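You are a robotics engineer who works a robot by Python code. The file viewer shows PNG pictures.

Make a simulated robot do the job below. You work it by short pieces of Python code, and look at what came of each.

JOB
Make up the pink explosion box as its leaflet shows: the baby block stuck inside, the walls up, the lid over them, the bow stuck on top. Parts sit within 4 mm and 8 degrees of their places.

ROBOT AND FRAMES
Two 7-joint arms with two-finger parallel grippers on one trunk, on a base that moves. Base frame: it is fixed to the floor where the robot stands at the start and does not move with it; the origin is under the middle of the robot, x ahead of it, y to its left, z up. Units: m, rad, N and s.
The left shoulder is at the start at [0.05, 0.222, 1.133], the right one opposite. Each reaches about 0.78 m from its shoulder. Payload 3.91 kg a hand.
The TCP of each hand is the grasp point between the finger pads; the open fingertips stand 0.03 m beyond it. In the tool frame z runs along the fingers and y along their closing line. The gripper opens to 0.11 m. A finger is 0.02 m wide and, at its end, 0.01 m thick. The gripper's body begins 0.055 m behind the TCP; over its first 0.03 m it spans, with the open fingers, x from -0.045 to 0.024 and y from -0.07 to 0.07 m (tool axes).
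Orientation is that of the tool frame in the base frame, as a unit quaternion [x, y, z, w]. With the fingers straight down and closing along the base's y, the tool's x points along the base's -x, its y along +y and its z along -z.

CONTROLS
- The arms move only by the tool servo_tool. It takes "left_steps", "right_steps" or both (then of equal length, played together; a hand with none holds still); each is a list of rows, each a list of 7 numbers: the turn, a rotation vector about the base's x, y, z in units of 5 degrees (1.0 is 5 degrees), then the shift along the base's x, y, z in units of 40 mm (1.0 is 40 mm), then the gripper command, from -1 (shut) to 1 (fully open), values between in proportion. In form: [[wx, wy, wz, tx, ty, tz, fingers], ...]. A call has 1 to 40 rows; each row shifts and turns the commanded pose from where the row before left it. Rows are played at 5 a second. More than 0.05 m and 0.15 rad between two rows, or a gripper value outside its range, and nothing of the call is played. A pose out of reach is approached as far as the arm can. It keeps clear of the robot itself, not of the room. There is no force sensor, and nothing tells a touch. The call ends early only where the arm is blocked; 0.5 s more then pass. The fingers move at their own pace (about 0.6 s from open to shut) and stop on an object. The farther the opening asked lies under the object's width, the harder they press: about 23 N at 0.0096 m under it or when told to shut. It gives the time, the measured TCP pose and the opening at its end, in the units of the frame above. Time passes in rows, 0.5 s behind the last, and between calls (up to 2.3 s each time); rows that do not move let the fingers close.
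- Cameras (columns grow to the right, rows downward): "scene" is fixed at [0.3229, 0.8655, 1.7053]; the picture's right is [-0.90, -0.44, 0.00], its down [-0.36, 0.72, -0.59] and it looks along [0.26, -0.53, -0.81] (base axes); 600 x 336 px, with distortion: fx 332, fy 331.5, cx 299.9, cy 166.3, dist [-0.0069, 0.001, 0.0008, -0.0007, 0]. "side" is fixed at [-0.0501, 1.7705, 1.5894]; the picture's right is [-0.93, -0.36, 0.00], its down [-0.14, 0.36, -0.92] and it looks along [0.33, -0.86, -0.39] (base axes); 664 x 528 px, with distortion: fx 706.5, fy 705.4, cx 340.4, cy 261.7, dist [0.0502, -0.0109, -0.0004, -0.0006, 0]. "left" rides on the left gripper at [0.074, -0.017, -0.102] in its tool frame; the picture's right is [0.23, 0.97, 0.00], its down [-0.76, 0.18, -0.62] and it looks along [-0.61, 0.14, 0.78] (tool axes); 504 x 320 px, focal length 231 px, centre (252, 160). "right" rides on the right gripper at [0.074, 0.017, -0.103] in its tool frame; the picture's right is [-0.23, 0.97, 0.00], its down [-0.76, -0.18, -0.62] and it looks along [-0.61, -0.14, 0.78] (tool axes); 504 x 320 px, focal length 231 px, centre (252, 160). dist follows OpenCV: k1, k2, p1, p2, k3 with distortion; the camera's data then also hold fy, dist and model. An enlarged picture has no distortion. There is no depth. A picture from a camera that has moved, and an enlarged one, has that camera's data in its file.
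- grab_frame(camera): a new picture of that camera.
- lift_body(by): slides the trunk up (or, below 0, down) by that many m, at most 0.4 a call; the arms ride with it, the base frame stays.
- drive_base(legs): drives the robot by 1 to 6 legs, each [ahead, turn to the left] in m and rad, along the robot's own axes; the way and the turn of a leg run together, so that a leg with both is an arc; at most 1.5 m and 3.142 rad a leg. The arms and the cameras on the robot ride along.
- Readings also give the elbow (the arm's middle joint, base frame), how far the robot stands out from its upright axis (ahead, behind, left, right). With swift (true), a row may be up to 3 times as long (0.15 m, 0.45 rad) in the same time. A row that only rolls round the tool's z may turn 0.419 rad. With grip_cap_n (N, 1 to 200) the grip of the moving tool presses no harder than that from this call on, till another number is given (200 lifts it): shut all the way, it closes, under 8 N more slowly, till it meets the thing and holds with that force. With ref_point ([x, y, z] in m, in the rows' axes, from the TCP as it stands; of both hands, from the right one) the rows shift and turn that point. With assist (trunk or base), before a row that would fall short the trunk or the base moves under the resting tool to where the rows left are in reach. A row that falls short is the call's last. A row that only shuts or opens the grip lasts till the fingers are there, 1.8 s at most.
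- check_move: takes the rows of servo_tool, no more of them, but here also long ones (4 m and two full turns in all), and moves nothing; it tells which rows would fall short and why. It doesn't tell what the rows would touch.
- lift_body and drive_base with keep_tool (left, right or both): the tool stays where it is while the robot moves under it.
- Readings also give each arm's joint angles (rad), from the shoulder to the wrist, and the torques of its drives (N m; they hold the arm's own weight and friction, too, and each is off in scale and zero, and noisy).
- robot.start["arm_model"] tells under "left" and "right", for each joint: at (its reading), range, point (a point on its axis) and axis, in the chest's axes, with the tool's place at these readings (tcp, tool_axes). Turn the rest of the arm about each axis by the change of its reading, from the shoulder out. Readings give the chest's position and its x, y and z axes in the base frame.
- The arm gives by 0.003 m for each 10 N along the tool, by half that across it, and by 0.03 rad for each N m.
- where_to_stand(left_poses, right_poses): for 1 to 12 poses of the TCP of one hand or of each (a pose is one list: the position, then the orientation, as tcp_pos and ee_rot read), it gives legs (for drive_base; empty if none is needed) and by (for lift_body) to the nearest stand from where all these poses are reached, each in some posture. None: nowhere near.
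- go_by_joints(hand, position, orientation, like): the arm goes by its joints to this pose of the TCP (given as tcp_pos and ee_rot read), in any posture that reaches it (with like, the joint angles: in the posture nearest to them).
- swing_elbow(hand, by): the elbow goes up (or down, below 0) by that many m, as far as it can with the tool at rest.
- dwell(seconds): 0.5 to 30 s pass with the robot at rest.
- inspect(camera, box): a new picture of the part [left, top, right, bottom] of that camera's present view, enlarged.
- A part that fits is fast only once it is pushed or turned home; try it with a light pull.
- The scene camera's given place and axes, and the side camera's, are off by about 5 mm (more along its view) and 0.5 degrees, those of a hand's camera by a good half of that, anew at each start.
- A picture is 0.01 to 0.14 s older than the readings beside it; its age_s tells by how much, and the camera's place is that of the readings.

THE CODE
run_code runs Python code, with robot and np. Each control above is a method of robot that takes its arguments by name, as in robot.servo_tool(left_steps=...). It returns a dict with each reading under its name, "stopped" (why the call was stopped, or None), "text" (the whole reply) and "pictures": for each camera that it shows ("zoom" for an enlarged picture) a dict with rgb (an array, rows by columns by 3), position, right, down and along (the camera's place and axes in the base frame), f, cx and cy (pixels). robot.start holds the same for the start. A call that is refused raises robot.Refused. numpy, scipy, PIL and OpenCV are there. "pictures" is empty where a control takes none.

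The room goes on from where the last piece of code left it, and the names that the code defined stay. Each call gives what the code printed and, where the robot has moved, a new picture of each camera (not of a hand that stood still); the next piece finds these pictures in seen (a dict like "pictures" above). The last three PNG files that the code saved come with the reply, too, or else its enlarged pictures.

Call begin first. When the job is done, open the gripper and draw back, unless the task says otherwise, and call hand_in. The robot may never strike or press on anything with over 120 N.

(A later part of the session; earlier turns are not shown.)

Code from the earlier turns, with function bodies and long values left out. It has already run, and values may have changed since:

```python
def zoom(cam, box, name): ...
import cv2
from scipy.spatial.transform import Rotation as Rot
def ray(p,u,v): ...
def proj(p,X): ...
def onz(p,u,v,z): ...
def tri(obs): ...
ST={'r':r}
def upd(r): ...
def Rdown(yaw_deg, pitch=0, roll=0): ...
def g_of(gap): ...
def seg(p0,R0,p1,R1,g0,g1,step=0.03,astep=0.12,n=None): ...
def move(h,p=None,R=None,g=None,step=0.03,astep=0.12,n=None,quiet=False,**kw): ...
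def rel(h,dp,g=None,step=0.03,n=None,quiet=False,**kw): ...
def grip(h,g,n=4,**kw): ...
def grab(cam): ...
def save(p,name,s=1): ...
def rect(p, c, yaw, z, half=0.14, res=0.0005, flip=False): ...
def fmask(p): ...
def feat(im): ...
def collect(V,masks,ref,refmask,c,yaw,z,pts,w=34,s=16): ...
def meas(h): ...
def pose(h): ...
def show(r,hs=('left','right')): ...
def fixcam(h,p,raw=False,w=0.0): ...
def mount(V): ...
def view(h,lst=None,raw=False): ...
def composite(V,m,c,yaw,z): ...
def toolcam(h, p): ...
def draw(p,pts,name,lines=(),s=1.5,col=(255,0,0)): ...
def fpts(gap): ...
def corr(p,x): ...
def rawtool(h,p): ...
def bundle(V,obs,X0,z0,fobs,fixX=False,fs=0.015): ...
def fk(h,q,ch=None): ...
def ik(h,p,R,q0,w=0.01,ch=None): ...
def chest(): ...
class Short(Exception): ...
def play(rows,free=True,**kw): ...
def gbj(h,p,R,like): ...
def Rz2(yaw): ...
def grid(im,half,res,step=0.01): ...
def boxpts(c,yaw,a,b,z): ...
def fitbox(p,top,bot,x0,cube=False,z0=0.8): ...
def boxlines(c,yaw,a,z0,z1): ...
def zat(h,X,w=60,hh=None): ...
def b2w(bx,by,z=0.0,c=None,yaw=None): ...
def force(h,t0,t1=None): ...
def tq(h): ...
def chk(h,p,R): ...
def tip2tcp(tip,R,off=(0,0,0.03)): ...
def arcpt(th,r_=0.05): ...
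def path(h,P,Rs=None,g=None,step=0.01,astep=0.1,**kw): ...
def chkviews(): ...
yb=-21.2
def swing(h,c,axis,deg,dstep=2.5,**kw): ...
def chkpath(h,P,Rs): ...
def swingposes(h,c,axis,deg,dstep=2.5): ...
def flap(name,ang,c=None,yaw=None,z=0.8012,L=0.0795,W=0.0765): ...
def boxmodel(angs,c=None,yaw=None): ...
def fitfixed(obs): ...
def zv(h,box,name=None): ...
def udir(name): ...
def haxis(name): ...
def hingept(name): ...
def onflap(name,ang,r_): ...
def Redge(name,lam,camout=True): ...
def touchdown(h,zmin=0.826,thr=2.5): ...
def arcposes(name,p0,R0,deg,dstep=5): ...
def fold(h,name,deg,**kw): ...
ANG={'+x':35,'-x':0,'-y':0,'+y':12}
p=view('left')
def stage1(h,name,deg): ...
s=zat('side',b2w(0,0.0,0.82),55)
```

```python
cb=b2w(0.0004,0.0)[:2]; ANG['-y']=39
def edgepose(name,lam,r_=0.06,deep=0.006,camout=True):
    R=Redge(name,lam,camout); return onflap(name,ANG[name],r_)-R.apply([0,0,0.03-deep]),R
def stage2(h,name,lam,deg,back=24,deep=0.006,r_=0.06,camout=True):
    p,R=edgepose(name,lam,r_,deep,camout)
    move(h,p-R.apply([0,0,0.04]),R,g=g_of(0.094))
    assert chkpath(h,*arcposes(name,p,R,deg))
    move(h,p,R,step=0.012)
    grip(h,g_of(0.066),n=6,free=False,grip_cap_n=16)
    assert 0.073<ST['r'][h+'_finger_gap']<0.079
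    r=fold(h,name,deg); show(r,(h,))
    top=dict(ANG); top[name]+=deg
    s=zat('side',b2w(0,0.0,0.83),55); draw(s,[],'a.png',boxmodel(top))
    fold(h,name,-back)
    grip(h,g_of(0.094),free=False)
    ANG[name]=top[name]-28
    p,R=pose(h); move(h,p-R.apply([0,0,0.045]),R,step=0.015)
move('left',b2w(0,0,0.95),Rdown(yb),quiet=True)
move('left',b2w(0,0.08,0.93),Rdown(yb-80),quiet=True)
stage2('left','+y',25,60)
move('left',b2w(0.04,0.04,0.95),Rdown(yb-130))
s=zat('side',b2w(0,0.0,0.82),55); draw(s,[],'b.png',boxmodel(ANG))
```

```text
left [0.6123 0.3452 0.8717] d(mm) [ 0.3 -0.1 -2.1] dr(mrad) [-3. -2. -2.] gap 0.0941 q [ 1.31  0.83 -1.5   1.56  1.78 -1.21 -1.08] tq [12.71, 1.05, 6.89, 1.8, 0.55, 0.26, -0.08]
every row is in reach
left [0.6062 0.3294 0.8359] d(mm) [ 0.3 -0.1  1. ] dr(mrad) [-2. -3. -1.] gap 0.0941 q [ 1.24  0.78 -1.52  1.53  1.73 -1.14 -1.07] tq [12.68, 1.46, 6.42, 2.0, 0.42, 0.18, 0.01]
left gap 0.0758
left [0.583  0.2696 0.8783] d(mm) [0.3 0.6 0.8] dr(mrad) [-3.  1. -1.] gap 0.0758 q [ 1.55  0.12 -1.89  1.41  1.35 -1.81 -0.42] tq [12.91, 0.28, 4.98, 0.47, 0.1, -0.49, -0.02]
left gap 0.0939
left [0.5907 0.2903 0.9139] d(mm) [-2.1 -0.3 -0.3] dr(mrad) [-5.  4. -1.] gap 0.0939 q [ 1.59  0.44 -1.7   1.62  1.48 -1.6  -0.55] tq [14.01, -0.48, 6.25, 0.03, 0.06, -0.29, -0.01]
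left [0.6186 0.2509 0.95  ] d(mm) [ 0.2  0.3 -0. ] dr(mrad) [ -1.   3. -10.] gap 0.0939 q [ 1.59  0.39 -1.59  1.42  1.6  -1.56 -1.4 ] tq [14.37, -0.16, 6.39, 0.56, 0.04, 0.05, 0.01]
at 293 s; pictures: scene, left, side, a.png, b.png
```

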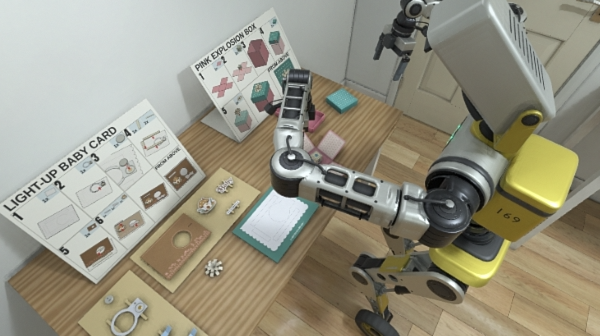

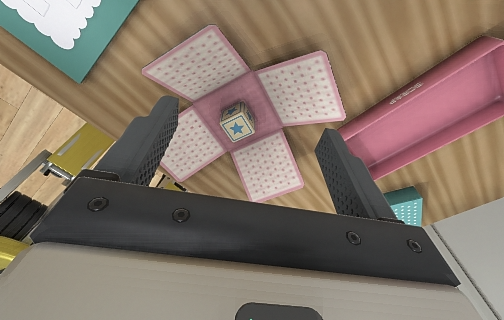

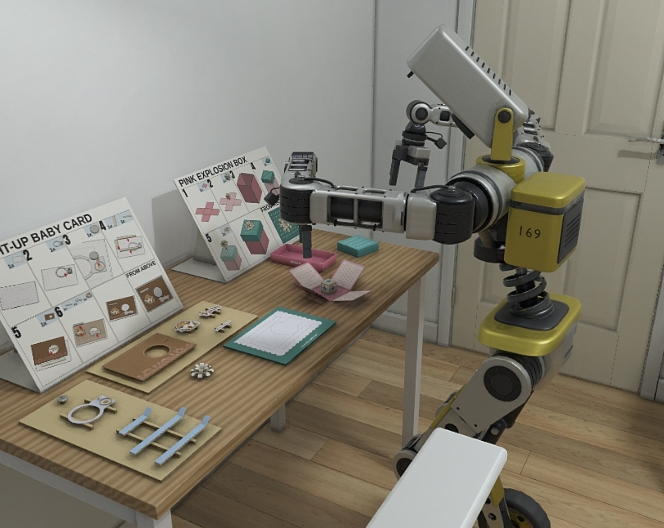

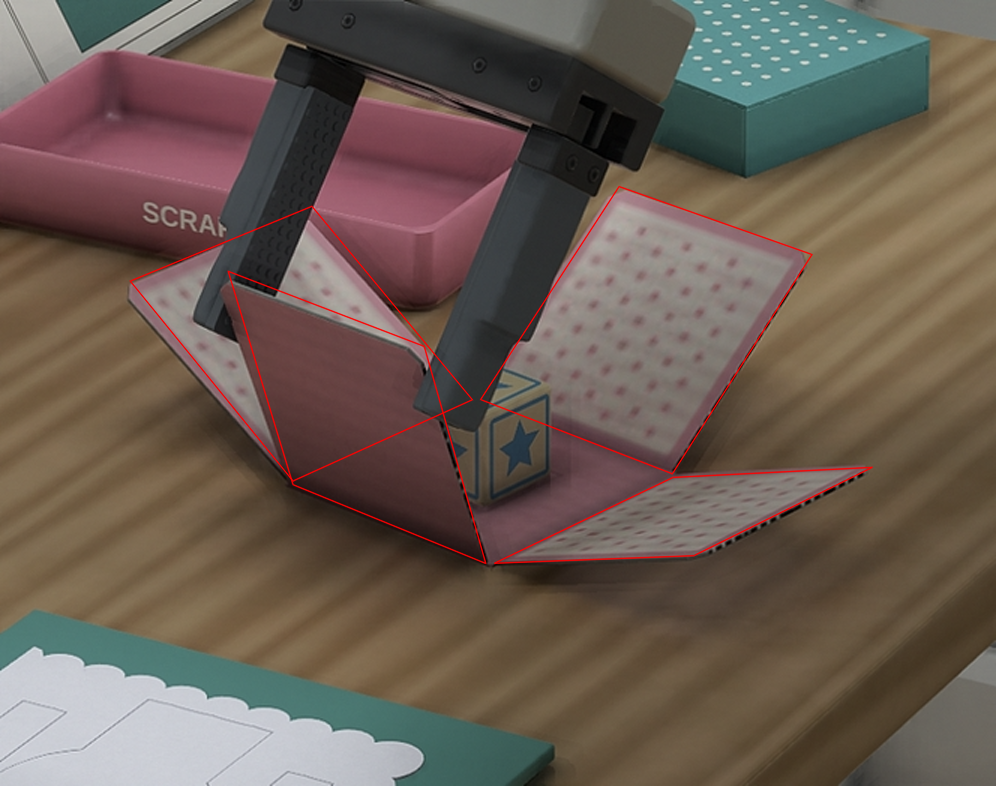

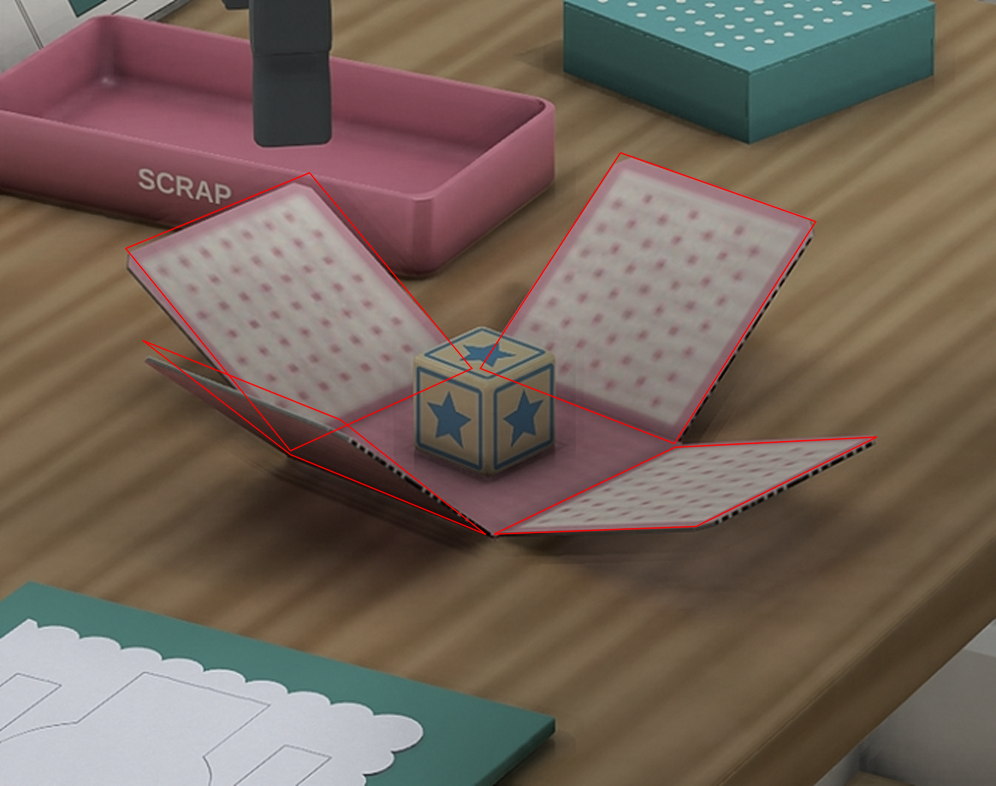

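```python
cb=b2w(-0.0005,-0.0003)[:2]; ANG['+y']=41.5; ANG['+x']=33
move('left',b2w(0.08,0.01,0.93),Rdown(yb-175),quiet=True)
stage2('left','+x',8,75,back=25)
move('left',b2w(0.0,0.08,0.97),Rdown(yb-90))
s=zat('side',b2w(0,0.0,0.83),55); draw(s,[],'b.png',boxmodel(ANG))
p=zat('left',b2w(0.0,0,0.84),90); draw(p,[],'c.png',boxmodel(ANG))
```

```text
left [0.6589 0.1919 0.8977] d(mm) [ 1.3 -0.9  0.8] dr(mrad) [-1.  3. -1.] gap 0.0939 q [ 1.49 -0.02 -1.61  0.68  1.63 -1.6  -2.59] tq [16.57, -0.71, 4.13, 0.19, 0.2, -0.26, -0.08]
every row is in reach
left [0.6535 0.1938 0.8581] d(mm) [-0.2 -1.5  0.9] dr(mrad) [-1.  3. -3.] gap 0.0939 q [ 1.42 -0.01 -1.62  0.7   1.59 -1.54 -2.58] tq [15.91, -0.25, 4.13, 0.51, 0.16, -0.09, -0.08]
left gap 0.0759
left [0.5654 0.228  0.868 ] d(mm) [-0.6 -0.6  0.8] dr(mrad) [ 5.  5. -4.] gap 0.0758 q [ 1.31  0.45 -2.04  2.06 -0.12 -1.47 -1.22] tq [10.39, 0.28, 4.62, 2.62, -0.15, -0.32, -0.01]
left gap 0.0941
left [0.5672 0.2272 0.9125] d(mm) [ 0.3 -0.6  0.4] dr(mrad) [3. 0. 1.] gap 0.0941 q [ 1.53  0.49 -1.82  2.08  0.65 -1.34 -1.5 ] tq [12.52, 0.0, 6.38, 0.96, -0.47, -0.18, -0.11]
left [0.5953 0.3024 0.97  ] d(mm) [ 1.2 -0.3 -0.2] dr(mrad) [-2.  0.  4.] gap 0.0941 q [ 1.48  0.57 -1.38  1.65  1.51 -1.72 -0.65] tq [13.96, -0.42, 6.56, 0.56, 0.14, -0.16, -0.09]
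at 314 s; pictures: scene, left, side, a.png, b.png, c.png
```

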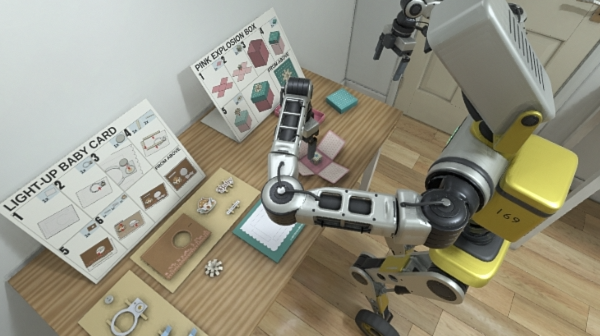

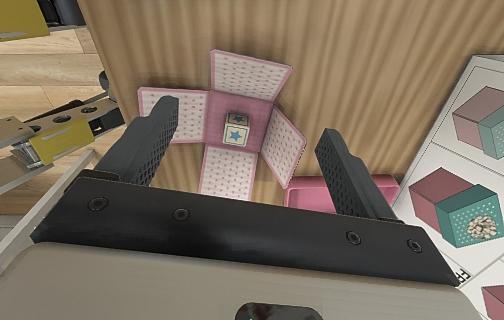

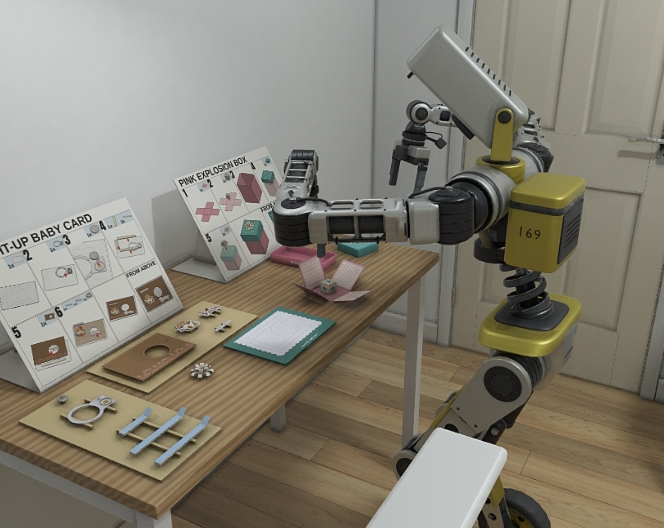

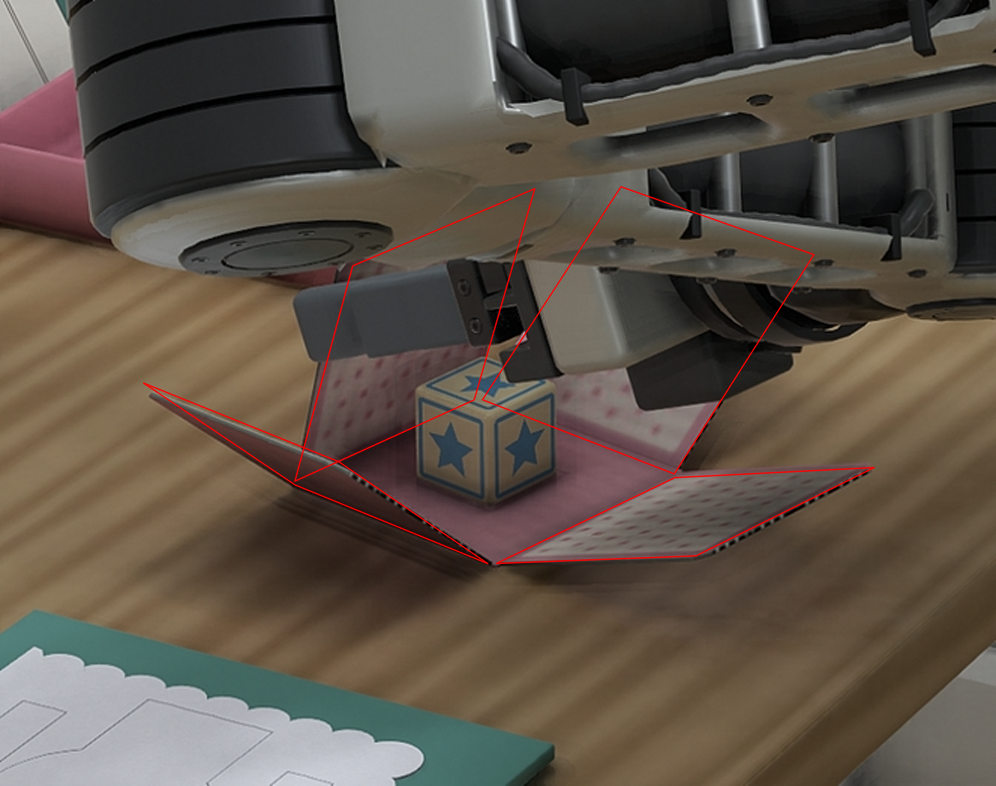

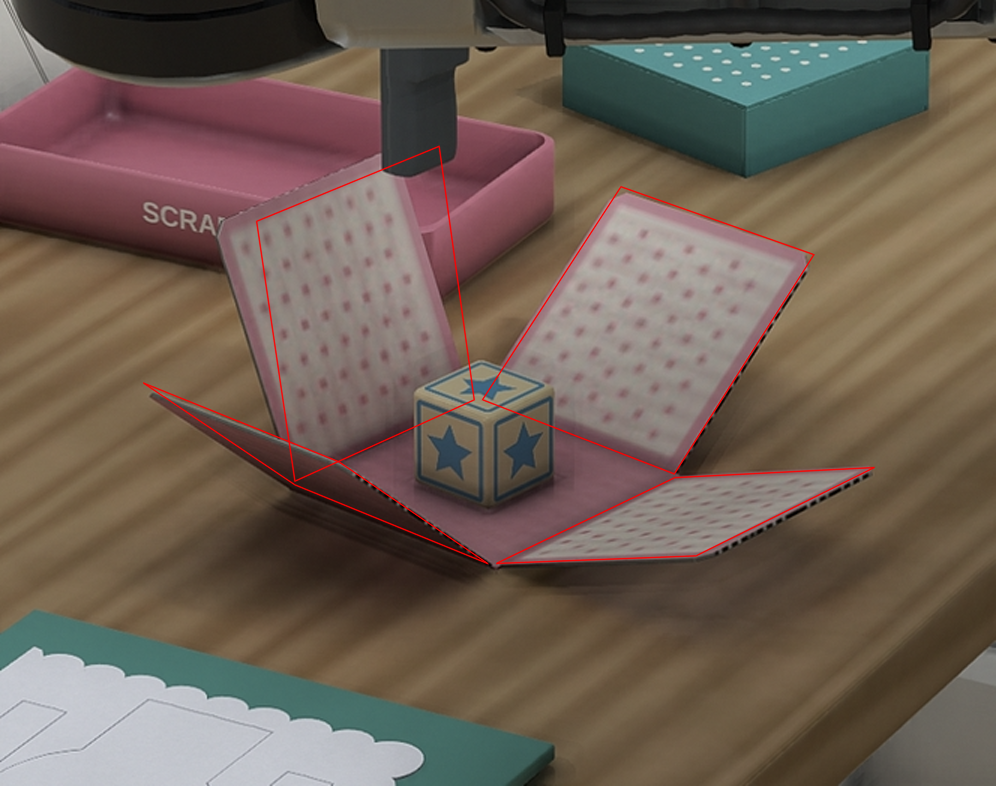

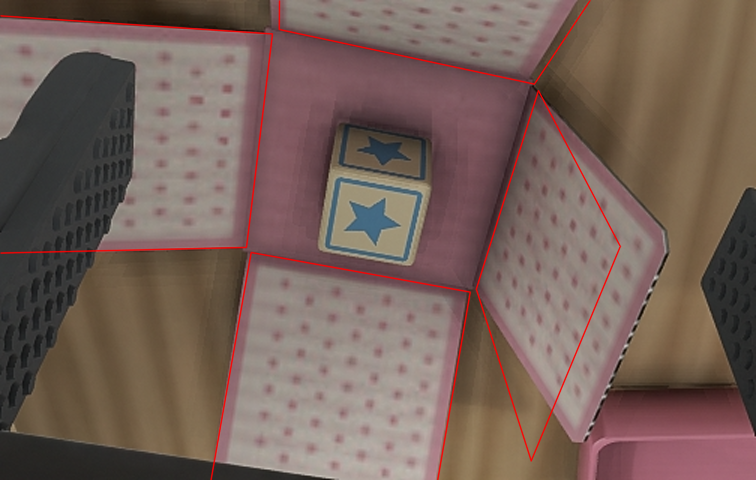

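```python
ANG['+x']=70; cb=b2w(-0.0005,0)[:2]
def wallpose(name,ang,yaw,rt=0.058):
    R=Rot.from_rotvec(haxis(name)*np.radians(ang-90))*Rdown(yaw)
    return onflap(name,ang,rt+0.03)+0.0003*udir(name),R
p,R=wallpose('+x',73,yb-90)
move('right',[0.48,-0.02,0.98],Rdown(55,15),quiet=True)
move('right',b2w(-0.01,-0.19,0.91),Rdown(yb+90,35))
ok=chkpath('left',[p+[0,0,0.04]]+arcposes('+x',p,R,50)[0],[R]+arcposes('+x',p,R,50)[1])
if ok:
    move('left',p+[0,0,0.04],R,g=g_of(0.03))
    move('left',p,R,step=0.012)
    q=zat('right',b2w(0.02,0,0.84),80); draw(q,[],'a.png',boxmodel(ANG))
    q=zat('left',b2w(0.02,0,0.83),120); draw(q,[],'b.png',boxmodel(ANG))
```

```text
right [0.4881 0.0544 0.9097] d(mm) [ 2.2 -0.6 -1.5] dr(mrad) [-3.  4.  2.] gap 0.11 q [ 1.44  1.03 -1.66  1.96  1.78 -0.89 -0.62] tq [11.37, 1.85, 7.59, 0.4, 0.38, 0.37, 0.01]
every row is in reach
left [0.6274 0.204  0.9256] d(mm) [ 0.4 -1.7 -0.3] dr(mrad) [-0.  7.  2.] gap 0.0512 q [ 1.46 -0.   -1.43  0.72  1.57 -1.84 -0.98] tq [16.75, -0.73, 4.15, 1.73, 0.28, -0.43, -0.05]
left [0.6273 0.204  0.8857] d(mm) [-0.1 -1.4  0.7] dr(mrad) [-1.  1. -1.] gap 0.03 q [ 1.39 -0.   -1.44  0.72  1.52 -1.77 -0.99] tq [15.82, -0.32, 4.13, 1.73, 0.31, -0.38, 0.02]
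at 320 s; pictures: scene, right, left, side, a.png, b.png
```

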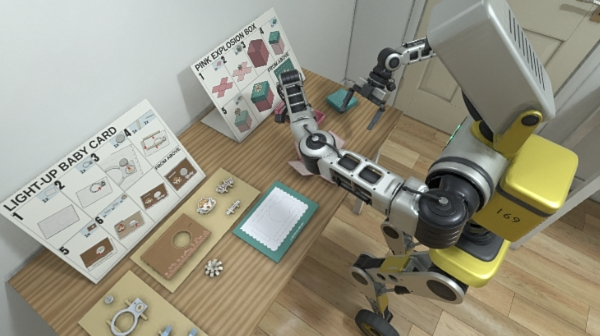

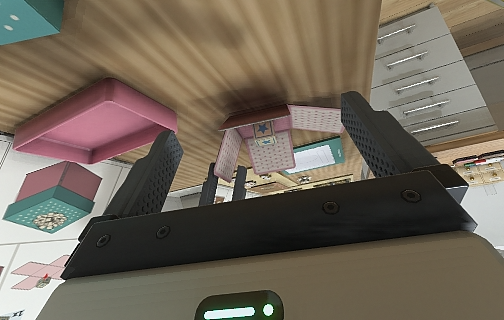

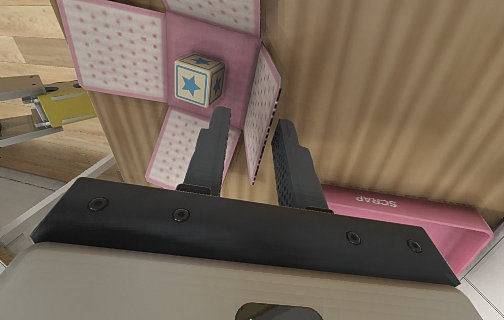

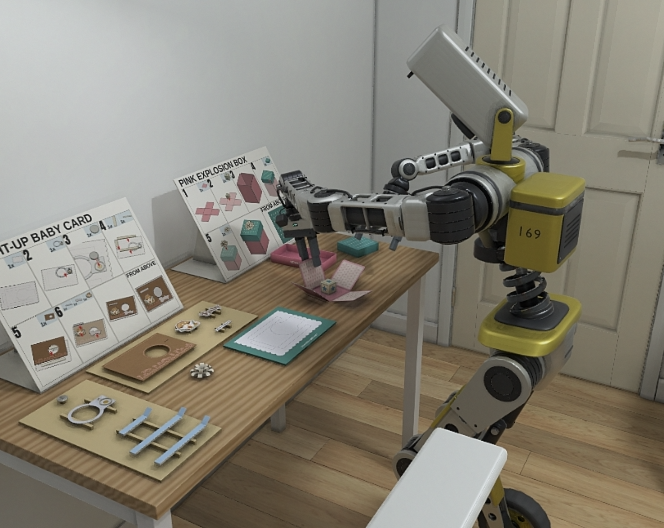

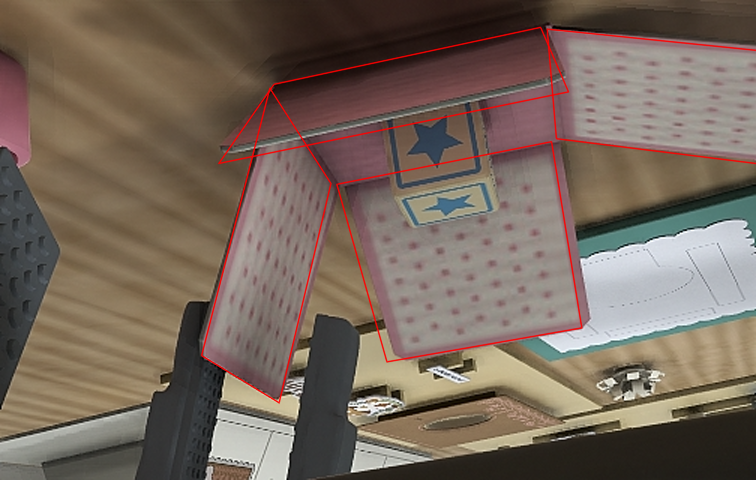

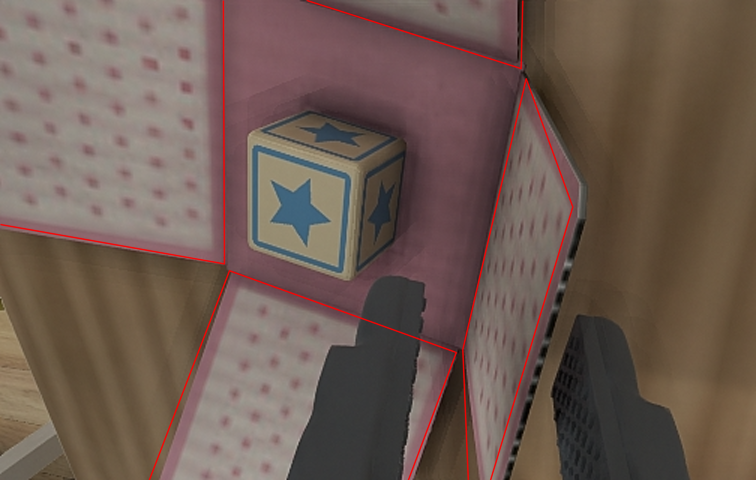

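```python
grip('left',-1,n=6,free=False,grip_cap_n=14)
cur=73
ims=[]
for tgt in (95,104,112):
    r=fold('left','+x',tgt-cur); cur=tgt; show(r,('left',))
    top=dict(ANG); top['+x']=cur
    q=zat('right',b2w(0.02,0,0.84),80); a=draw(q,[],None,boxmodel(top),s=1.2)
    q=zat('left',b2w(0.02,0,0.83),120); b=draw(q,[],None,boxmodel(top),s=1.2)
    ims.append(np.hstack([a,b]))
save(np.vstack(ims),'a.png')
```

```text
left gap 0.0009
left [0.5961 0.2161 0.8894] d(mm) [0.6 0.8 0.8] dr(mrad) [2. 0. 2.] gap 0.0009 q [ 1.38  0.33 -1.5   1.48  1.32 -1.52 -0.57] tq [13.79, -0.29, 6.32, 1.02, 0.06, 0.01, -0.04]
left [0.5834 0.221  0.8871] d(mm) [1.1 0.3 0.6] dr(mrad) [ 3. -3. -1.] gap 0.0009 q [ 1.37  0.4  -1.53  1.69  1.15 -1.46 -0.42] tq [12.74, -0.26, 5.89, 1.14, 0.1, 0.01, -0.12]
left [0.5724 0.2253 0.8834] d(mm) [-1.1 -0.4  0. ] dr(mrad) [ 2. -2.  2.] gap 0.0009 q [ 1.35  0.45 -1.58  1.84  0.98 -1.41 -0.28] tq [11.84, -0.19, 5.7, 1.67, -0.14, 0.24, -0.01]
at 327 s; pictures: scene, left, side, a.png
```

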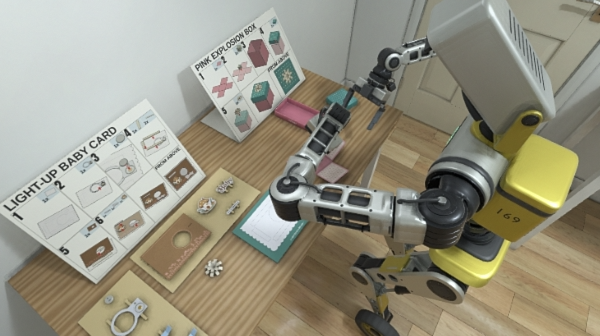

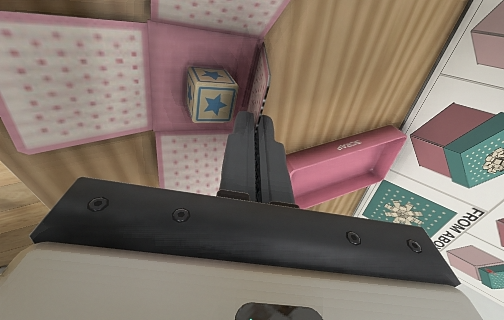

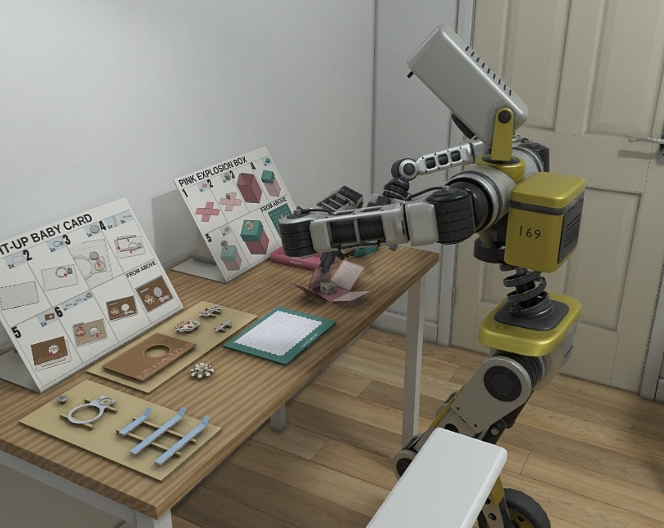

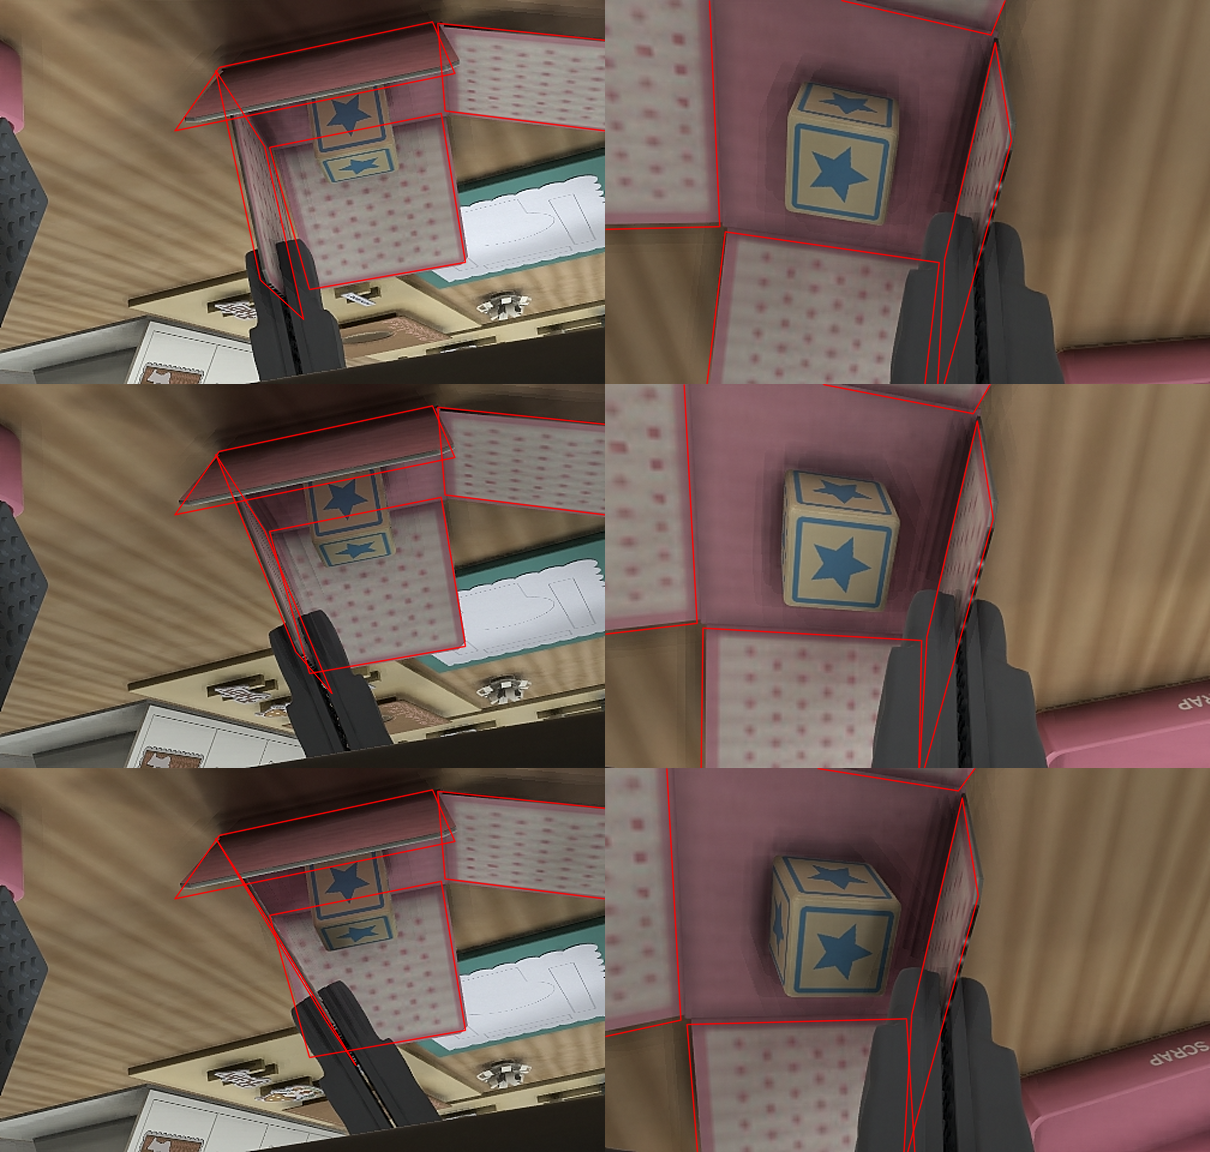

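```python
fold('left','+x',84-cur); cur=84
grip('left',g_of(0.03),n=5,free=False)
def scale(p,name,angs,s=1.5,L=0.078,im=None):
    im=cv2.resize(p['rgb'],None,fx=s,fy=s,interpolation=cv2.INTER_CUBIC) if im is None else im
    for a in angs:
        F=flap(name,a,L=L); 
        for A,B in ((F[1],F[1]*0.8+F[2]*0.2),(F[2],F[2]*0.8+F[1]*0.2)):
            a_=proj(p,A)*s-0.5;b_=proj(p,B)*s-0.5
            cv2.line(im,tuple(int(round(x*16)) for x in a_),tuple(int(round(x*16)) for x in b_),(255,255,0) if a==90 else (0,255,0),1,cv2.LINE_AA,4)
    for X in boxpts(cb,yb,0.08,0.08,0.8012):
        u,v=proj(p,X)*s-0.5; cv2.circle(im,(int(round(u*16)),int(round(v*16))),32,(255,0,0),1,cv2.LINE_AA,4)
    return im
q=zat('right',b2w(0.03,0,0.845),65); save(scale(q,'+x',[75,80,85,90]),'a.png')
q=zat('left',b2w(0.03,0,0.84),120); save(scale(q,'+x',[75,80,85,90]),'b.png')
```

```text
left gap 0.0299
at 331 s; pictures: scene, left, side, a.png, b.png
```

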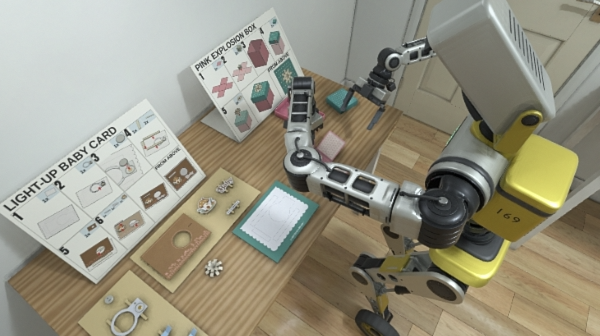

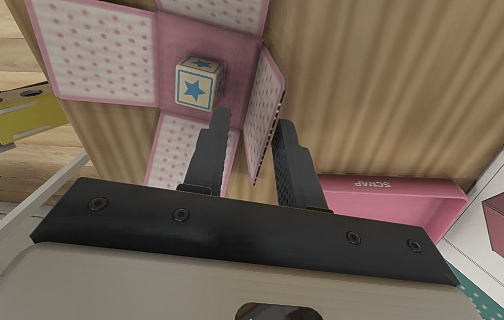

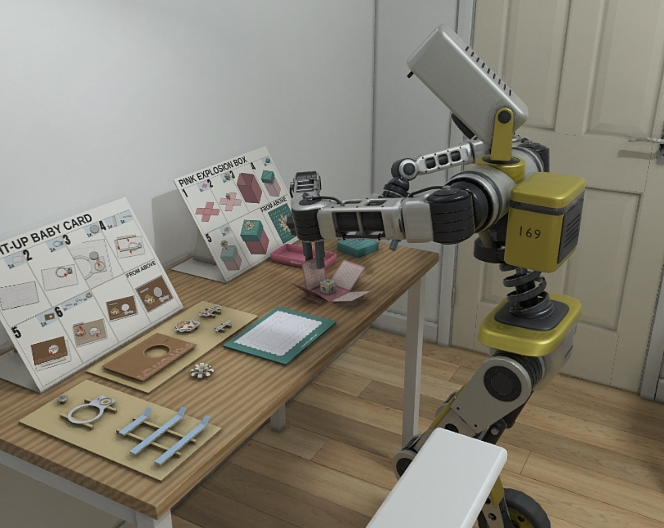

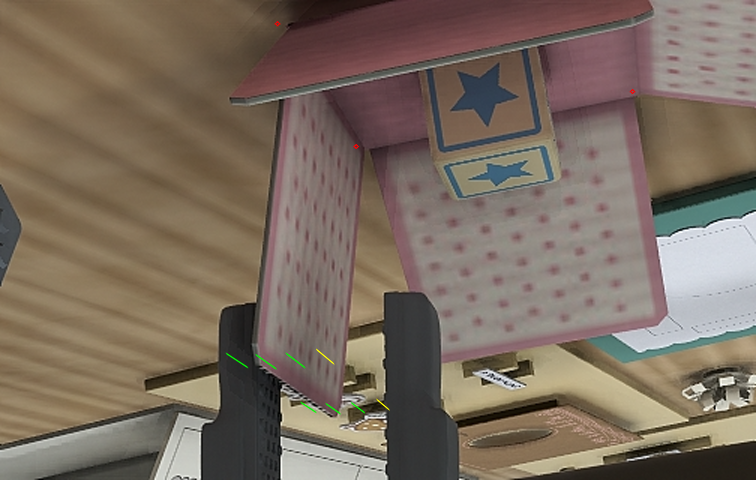

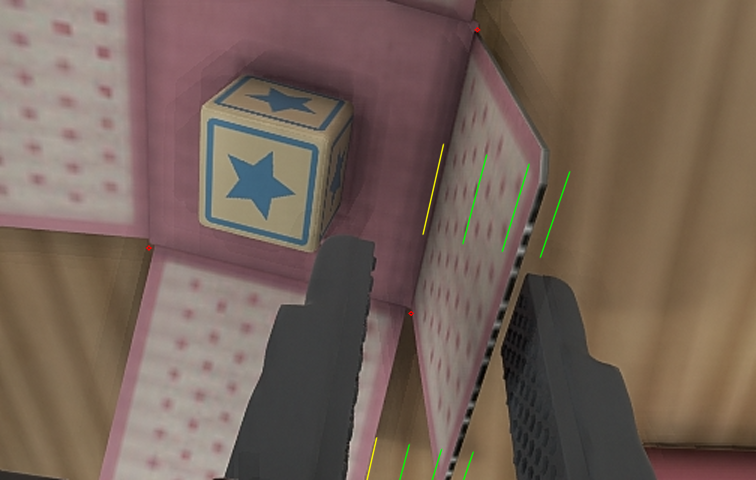

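```python
def rebend(h,name,cur,tgt,back,hold=1.0):
    grip(h,-1,n=6,free=False,grip_cap_n=14)
    r=fold(h,name,tgt-cur); show(r,(h,))
    top=dict(ANG); top[name]=tgt
    o='right' if h=='left' else 'left'
    q=zat(o,b2w(0,0,0.84),80); a=draw(q,[],None,boxmodel(top),s=1.2)
    q=zat(h,b2w(0,0,0.83),120); b=draw(q,[],None,boxmodel(top),s=1.2)
    save(np.hstack([a,b]),'c.png')
    robot.dwell(seconds=hold)
    fold(h,name,back-tgt)
    grip(h,g_of(0.03),n=5,free=False)
    return back
fold('left','+x',80-cur); cur=80
cur=rebend('left','+x',cur,122,88)
q=zat('right',b2w(0.03,0,0.845),65); save(scale(q,'+x',[80,85,90,95]),'a.png')
q=zat('left',b2w(0.03,0,0.84),120); save(scale(q,'+x',[80,85,90,95]),'b.png')
```

```text
left gap 0.0009
left [0.5596 0.2302 0.8765] d(mm) [-1.1 -0.9 -2.3] dr(mrad) [-1. -1.  2.] gap 0.0009 q [ 1.33  0.49 -1.65  2.    0.74 -1.39 -0.12] tq [11.6, 0.24, 5.78, 1.82, -0.36, -0.1, -0.07]
left gap 0.0299
at 343 s; pictures: scene, left, side, c.png, a.png, b.png
```

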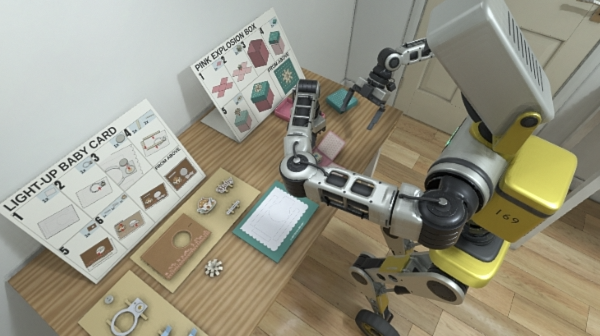

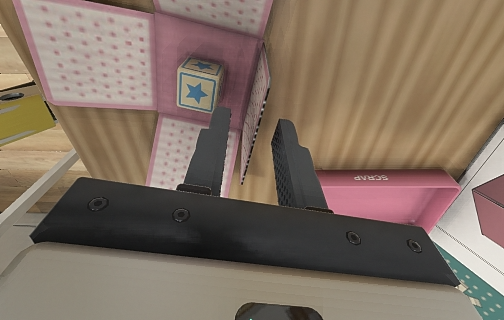

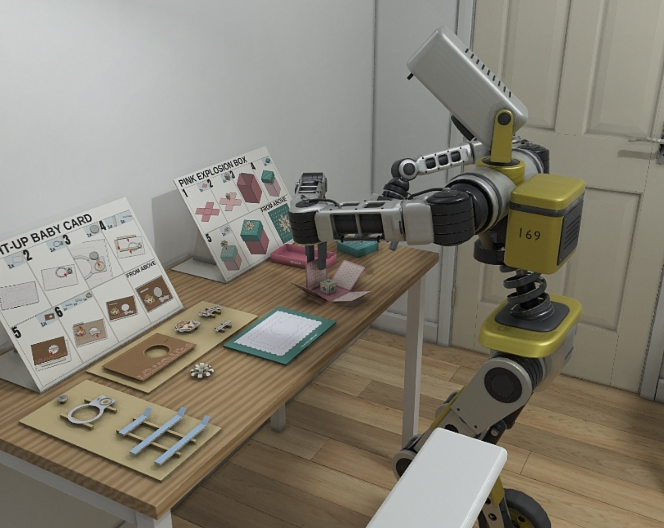

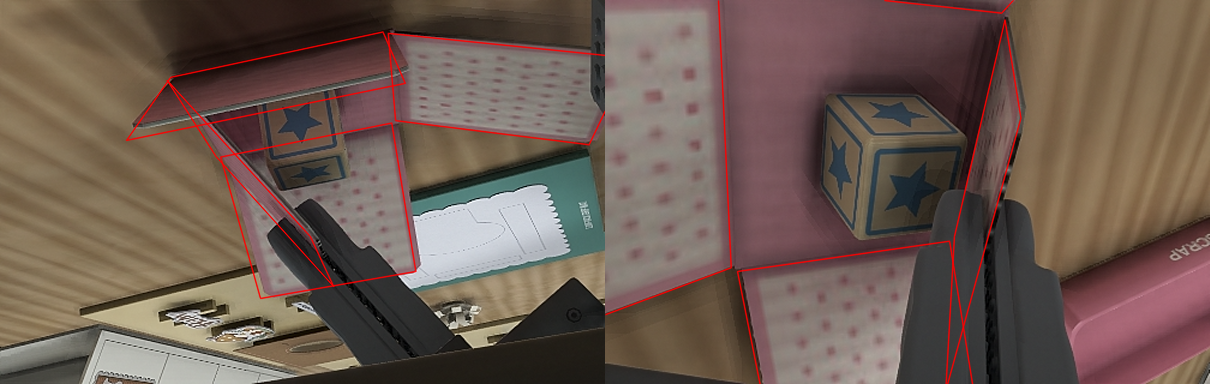

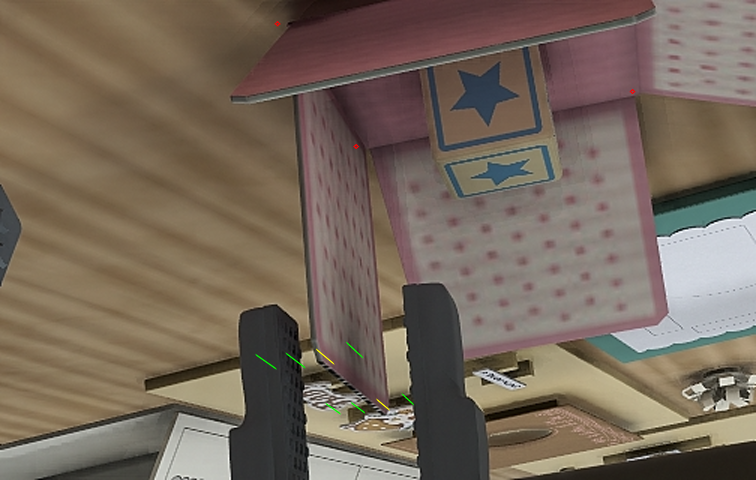

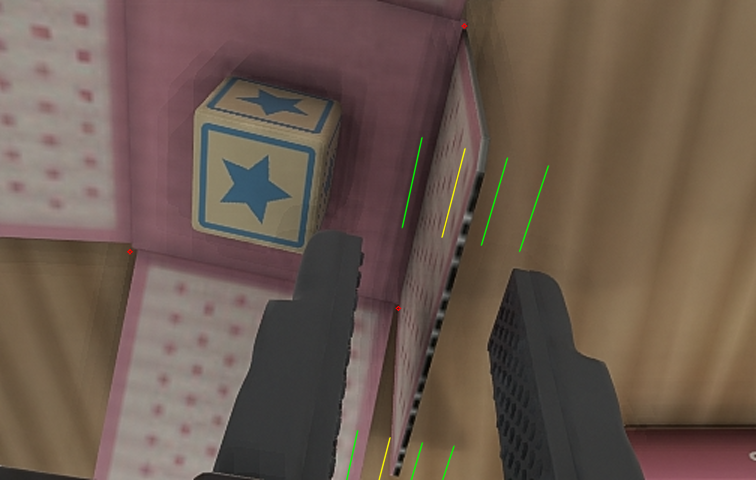

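```python
ANG['+x']=88.3
rel('left',[0,0,0.06],step=0.015)
move('right',[0.48,-0.06,1.0],Rdown(60,15),quiet=True)
move('left',b2w(-0.07,0.02,0.95),Rdown(yb-20,10),g=g_of(0.094))
stage2('left','-x',40,68,back=27)
move('left',b2w(-0.06,0.05,0.96),Rdown(yb-70))
ANG['-x']=58
s=zat('side',b2w(0,0.0,0.83),55); draw(s,[],'b.png',boxmodel(ANG))
p=zat('left',b2w(-0.02,0,0.84),90); draw(p,[],'c.png',boxmodel(ANG))
```

```text
left [0.6061 0.2124 0.9494] d(mm) [-0.   1.3 -2. ] dr(mrad) [1. 1. 0.] gap 0.0299 q [ 1.49  0.26 -1.44  1.32  1.5  -1.68 -0.67] tq [15.39, 0.3, 6.25, 0.63, 0.22, -0.19, -0.1]
left [0.5079 0.2721 0.9499] d(mm) [ 1.5  0.5 -0.4] dr(mrad) [ 1.  0. -1.] gap 0.0937 q [ 1.41  0.6  -1.4   2.07  1.35 -1.6   0.94] tq [11.68, -0.09, 6.01, 0.59, -0.11, 0.14, -0.08]
left [0.4376 0.2779 0.8713] d(mm) [0.6 0.7 2.2] dr(mrad) [-6. -2. -2.] gap 0.0937 q [ 1.11  0.55 -1.75  2.47  0.3  -1.75  1.71] tq [8.68, -0.43, 4.52, 3.24, -0.55, -0.23, -0.02]
every row is in reach
left [0.4615 0.2685 0.8404] d(mm) [-0.1 -0.3 -0.2] dr(mrad) [-2.  0. -5.] gap 0.0937 q [ 1.1   0.56 -1.79  2.34  0.26 -1.61  1.69] tq [9.54, 0.0, 4.76, 3.74, -0.5, -0.17, -0.03]
left gap 0.0761
left [0.537  0.2392 0.8826] d(mm) [ 0.9 -0.7 -0.6] dr(mrad) [-2. -3. -3.] gap 0.0761 q [ 1.36  0.22 -1.52  1.23  1.75 -1.83  0.88] tq [14.27, -0.78, 5.79, 1.11, 0.46, -0.42, -0.07]
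left gap 0.0939
left [0.5026 0.2526 0.9229] d(mm) [ 1.5 -0.5 -0.1] dr(mrad) [-3. -1. -4.] gap 0.0939 q [ 1.44  0.46 -1.49  1.88  1.48 -1.63  1.26] tq [12.64, -0.57, 6.24, 0.64, 0.22, -0.12, -0.09]
left [0.5282 0.2967 0.96  ] d(mm) [ 2.1  2.1 -0.2] dr(mrad) [-2.  3. -1.] gap 0.0939 q [ 1.51  0.61 -1.45  1.91  1.55 -1.67 -0.08] tq [12.62, -0.19, 6.22, 0.6, 0.13, -0.08, -0.12]
at 368 s; pictures: scene, right, left, side, a.png, b.png, c.png
```

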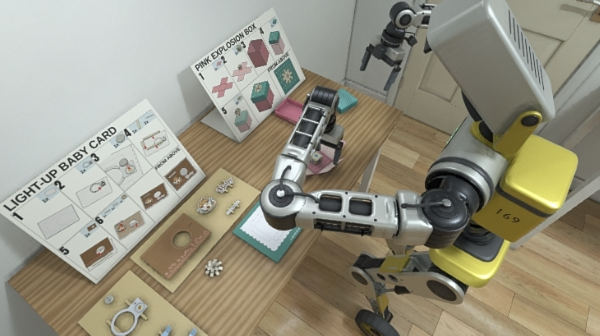

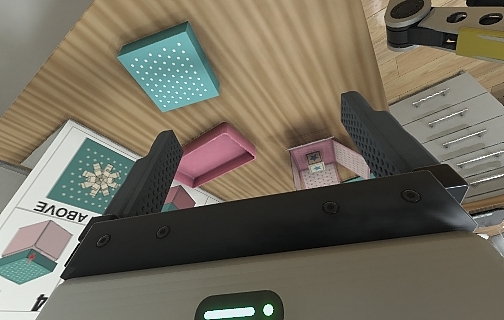

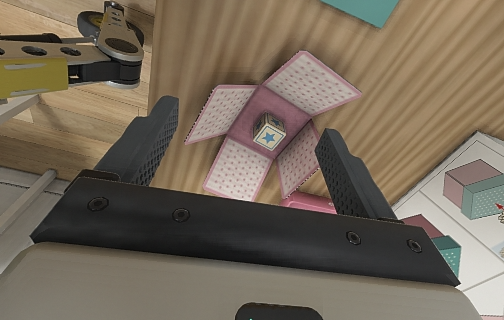

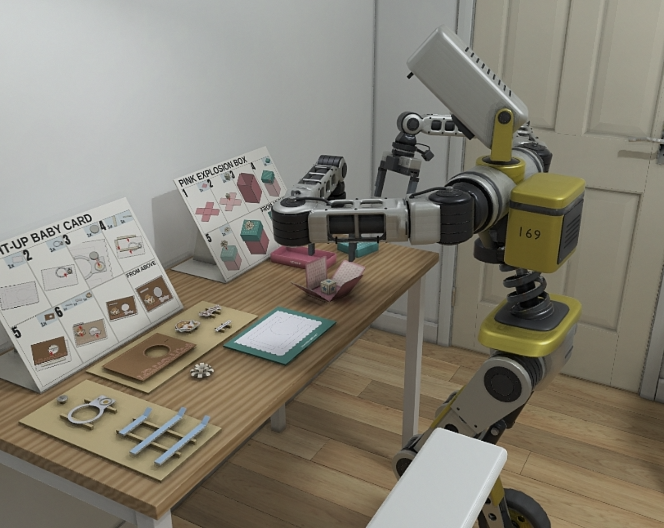

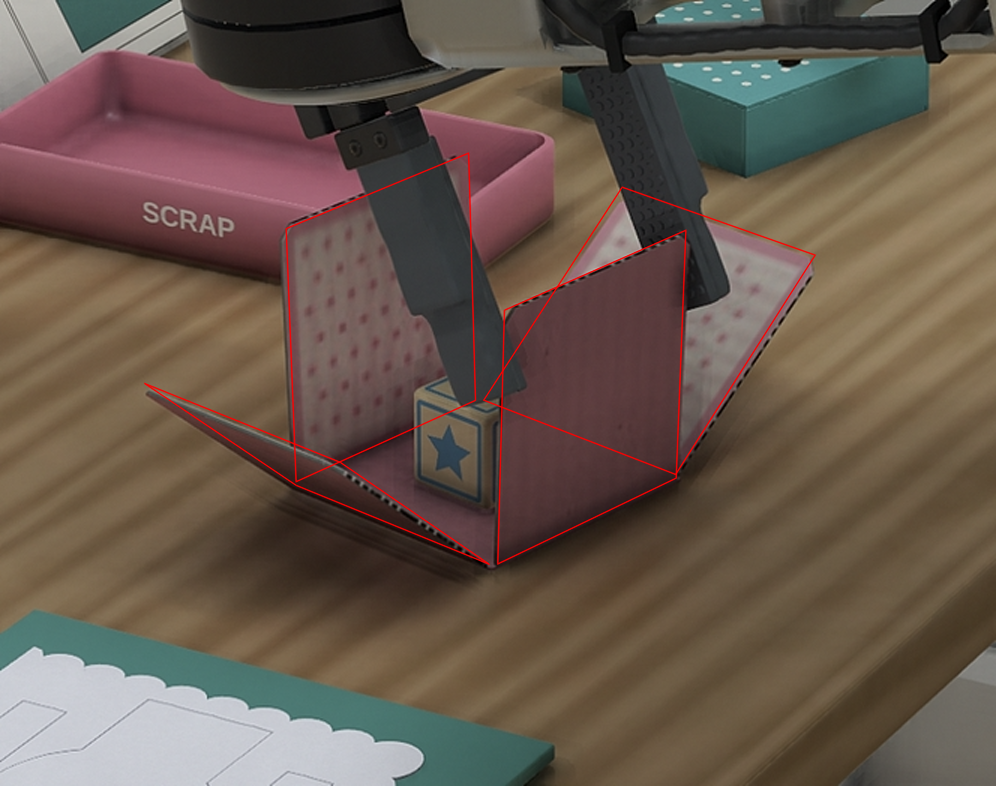

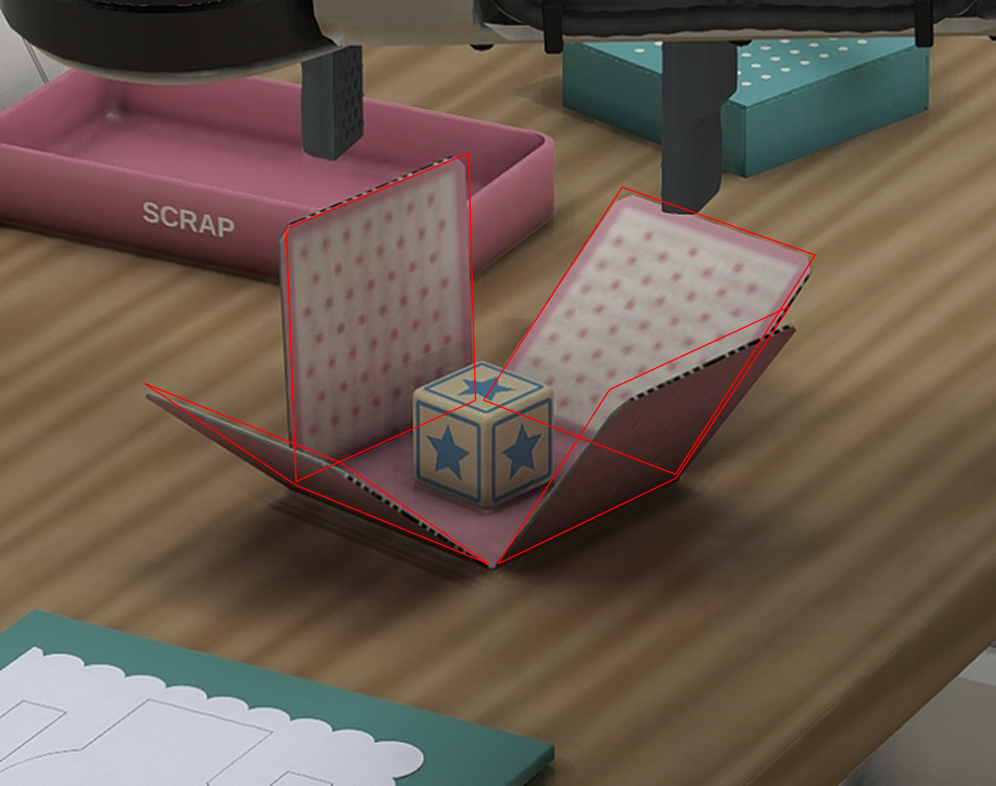

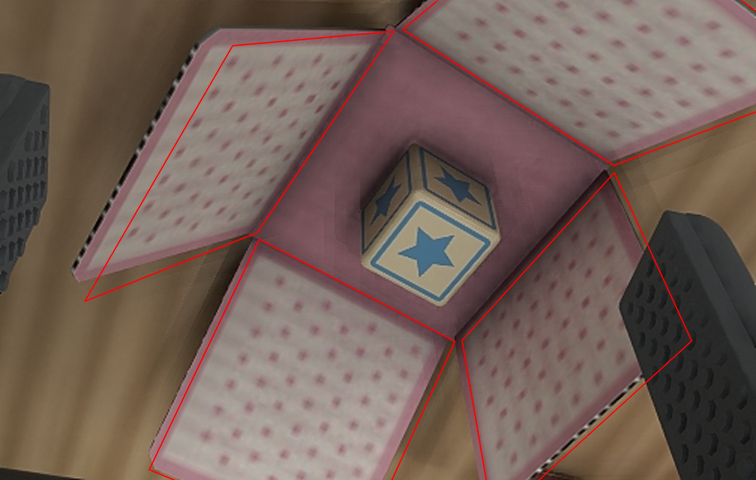

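```python
ANG.update({'-x':54.5,'+y':40.5,'-y':37.5})
p,R=wallpose('-x',56,yb-90)
move('right',b2w(-0.0,-0.19,0.92),Rdown(yb+90,32))
pre=p-R.apply([0,0,0.04])
move('left',pre+[0,0,0.02],R,g=g_of(0.03))
P,Rs=arcposes('-x',p,R,69)
ok=chkpath('left',[pre]+P,[R]+Rs)
if ok:
    path('left',[pre,p],step=0.012)
    cur=rebend('left','-x',56,120,87)
    q=zat('right',b2w(-0.02,0,0.845),70); save(scale(q,'-x',[80,85,90,95]),'a.png')
    q=zat('left',b2w(-0.03,0,0.84),120); save(scale(q,'-x',[80,85,90,95]),'b.png')
```

```text
right [0.4971 0.051  0.9202] d(mm) [0.7 0.7 1.4] dr(mrad) [ 1. -2. -3.] gap 0.11 q [ 1.42  1.   -1.57  1.95  1.74 -0.99 -0.56] tq [11.48, 1.99, 7.38, 0.14, 0.25, 0.34, 0.04]
left [0.4615 0.2686 0.9276] d(mm) [0.3 0.2 0.2] dr(mrad) [-4. -3. -3.] gap 0.0374 q [ 1.5   0.53 -1.7   2.44  0.82 -1.63  0.19] tq [10.18, 0.22, 5.23, 0.93, -0.35, -0.19, -0.11]
every row is in reach
left gap 0.0004
left [0.5695 0.2268 0.878 ] d(mm) [ 1.6 -0.3  0.5] dr(mrad) [1. 2. 1.] gap 0.0004 q [ 1.41  0.09 -1.59  0.92  1.8  -1.85 -0.86] tq [14.51, -0.82, 4.59, 0.9, 0.33, -0.52, -0.07]
left gap 0.0306
at 387 s; pictures: scene, right, left, side, c.png, a.png, b.png
```

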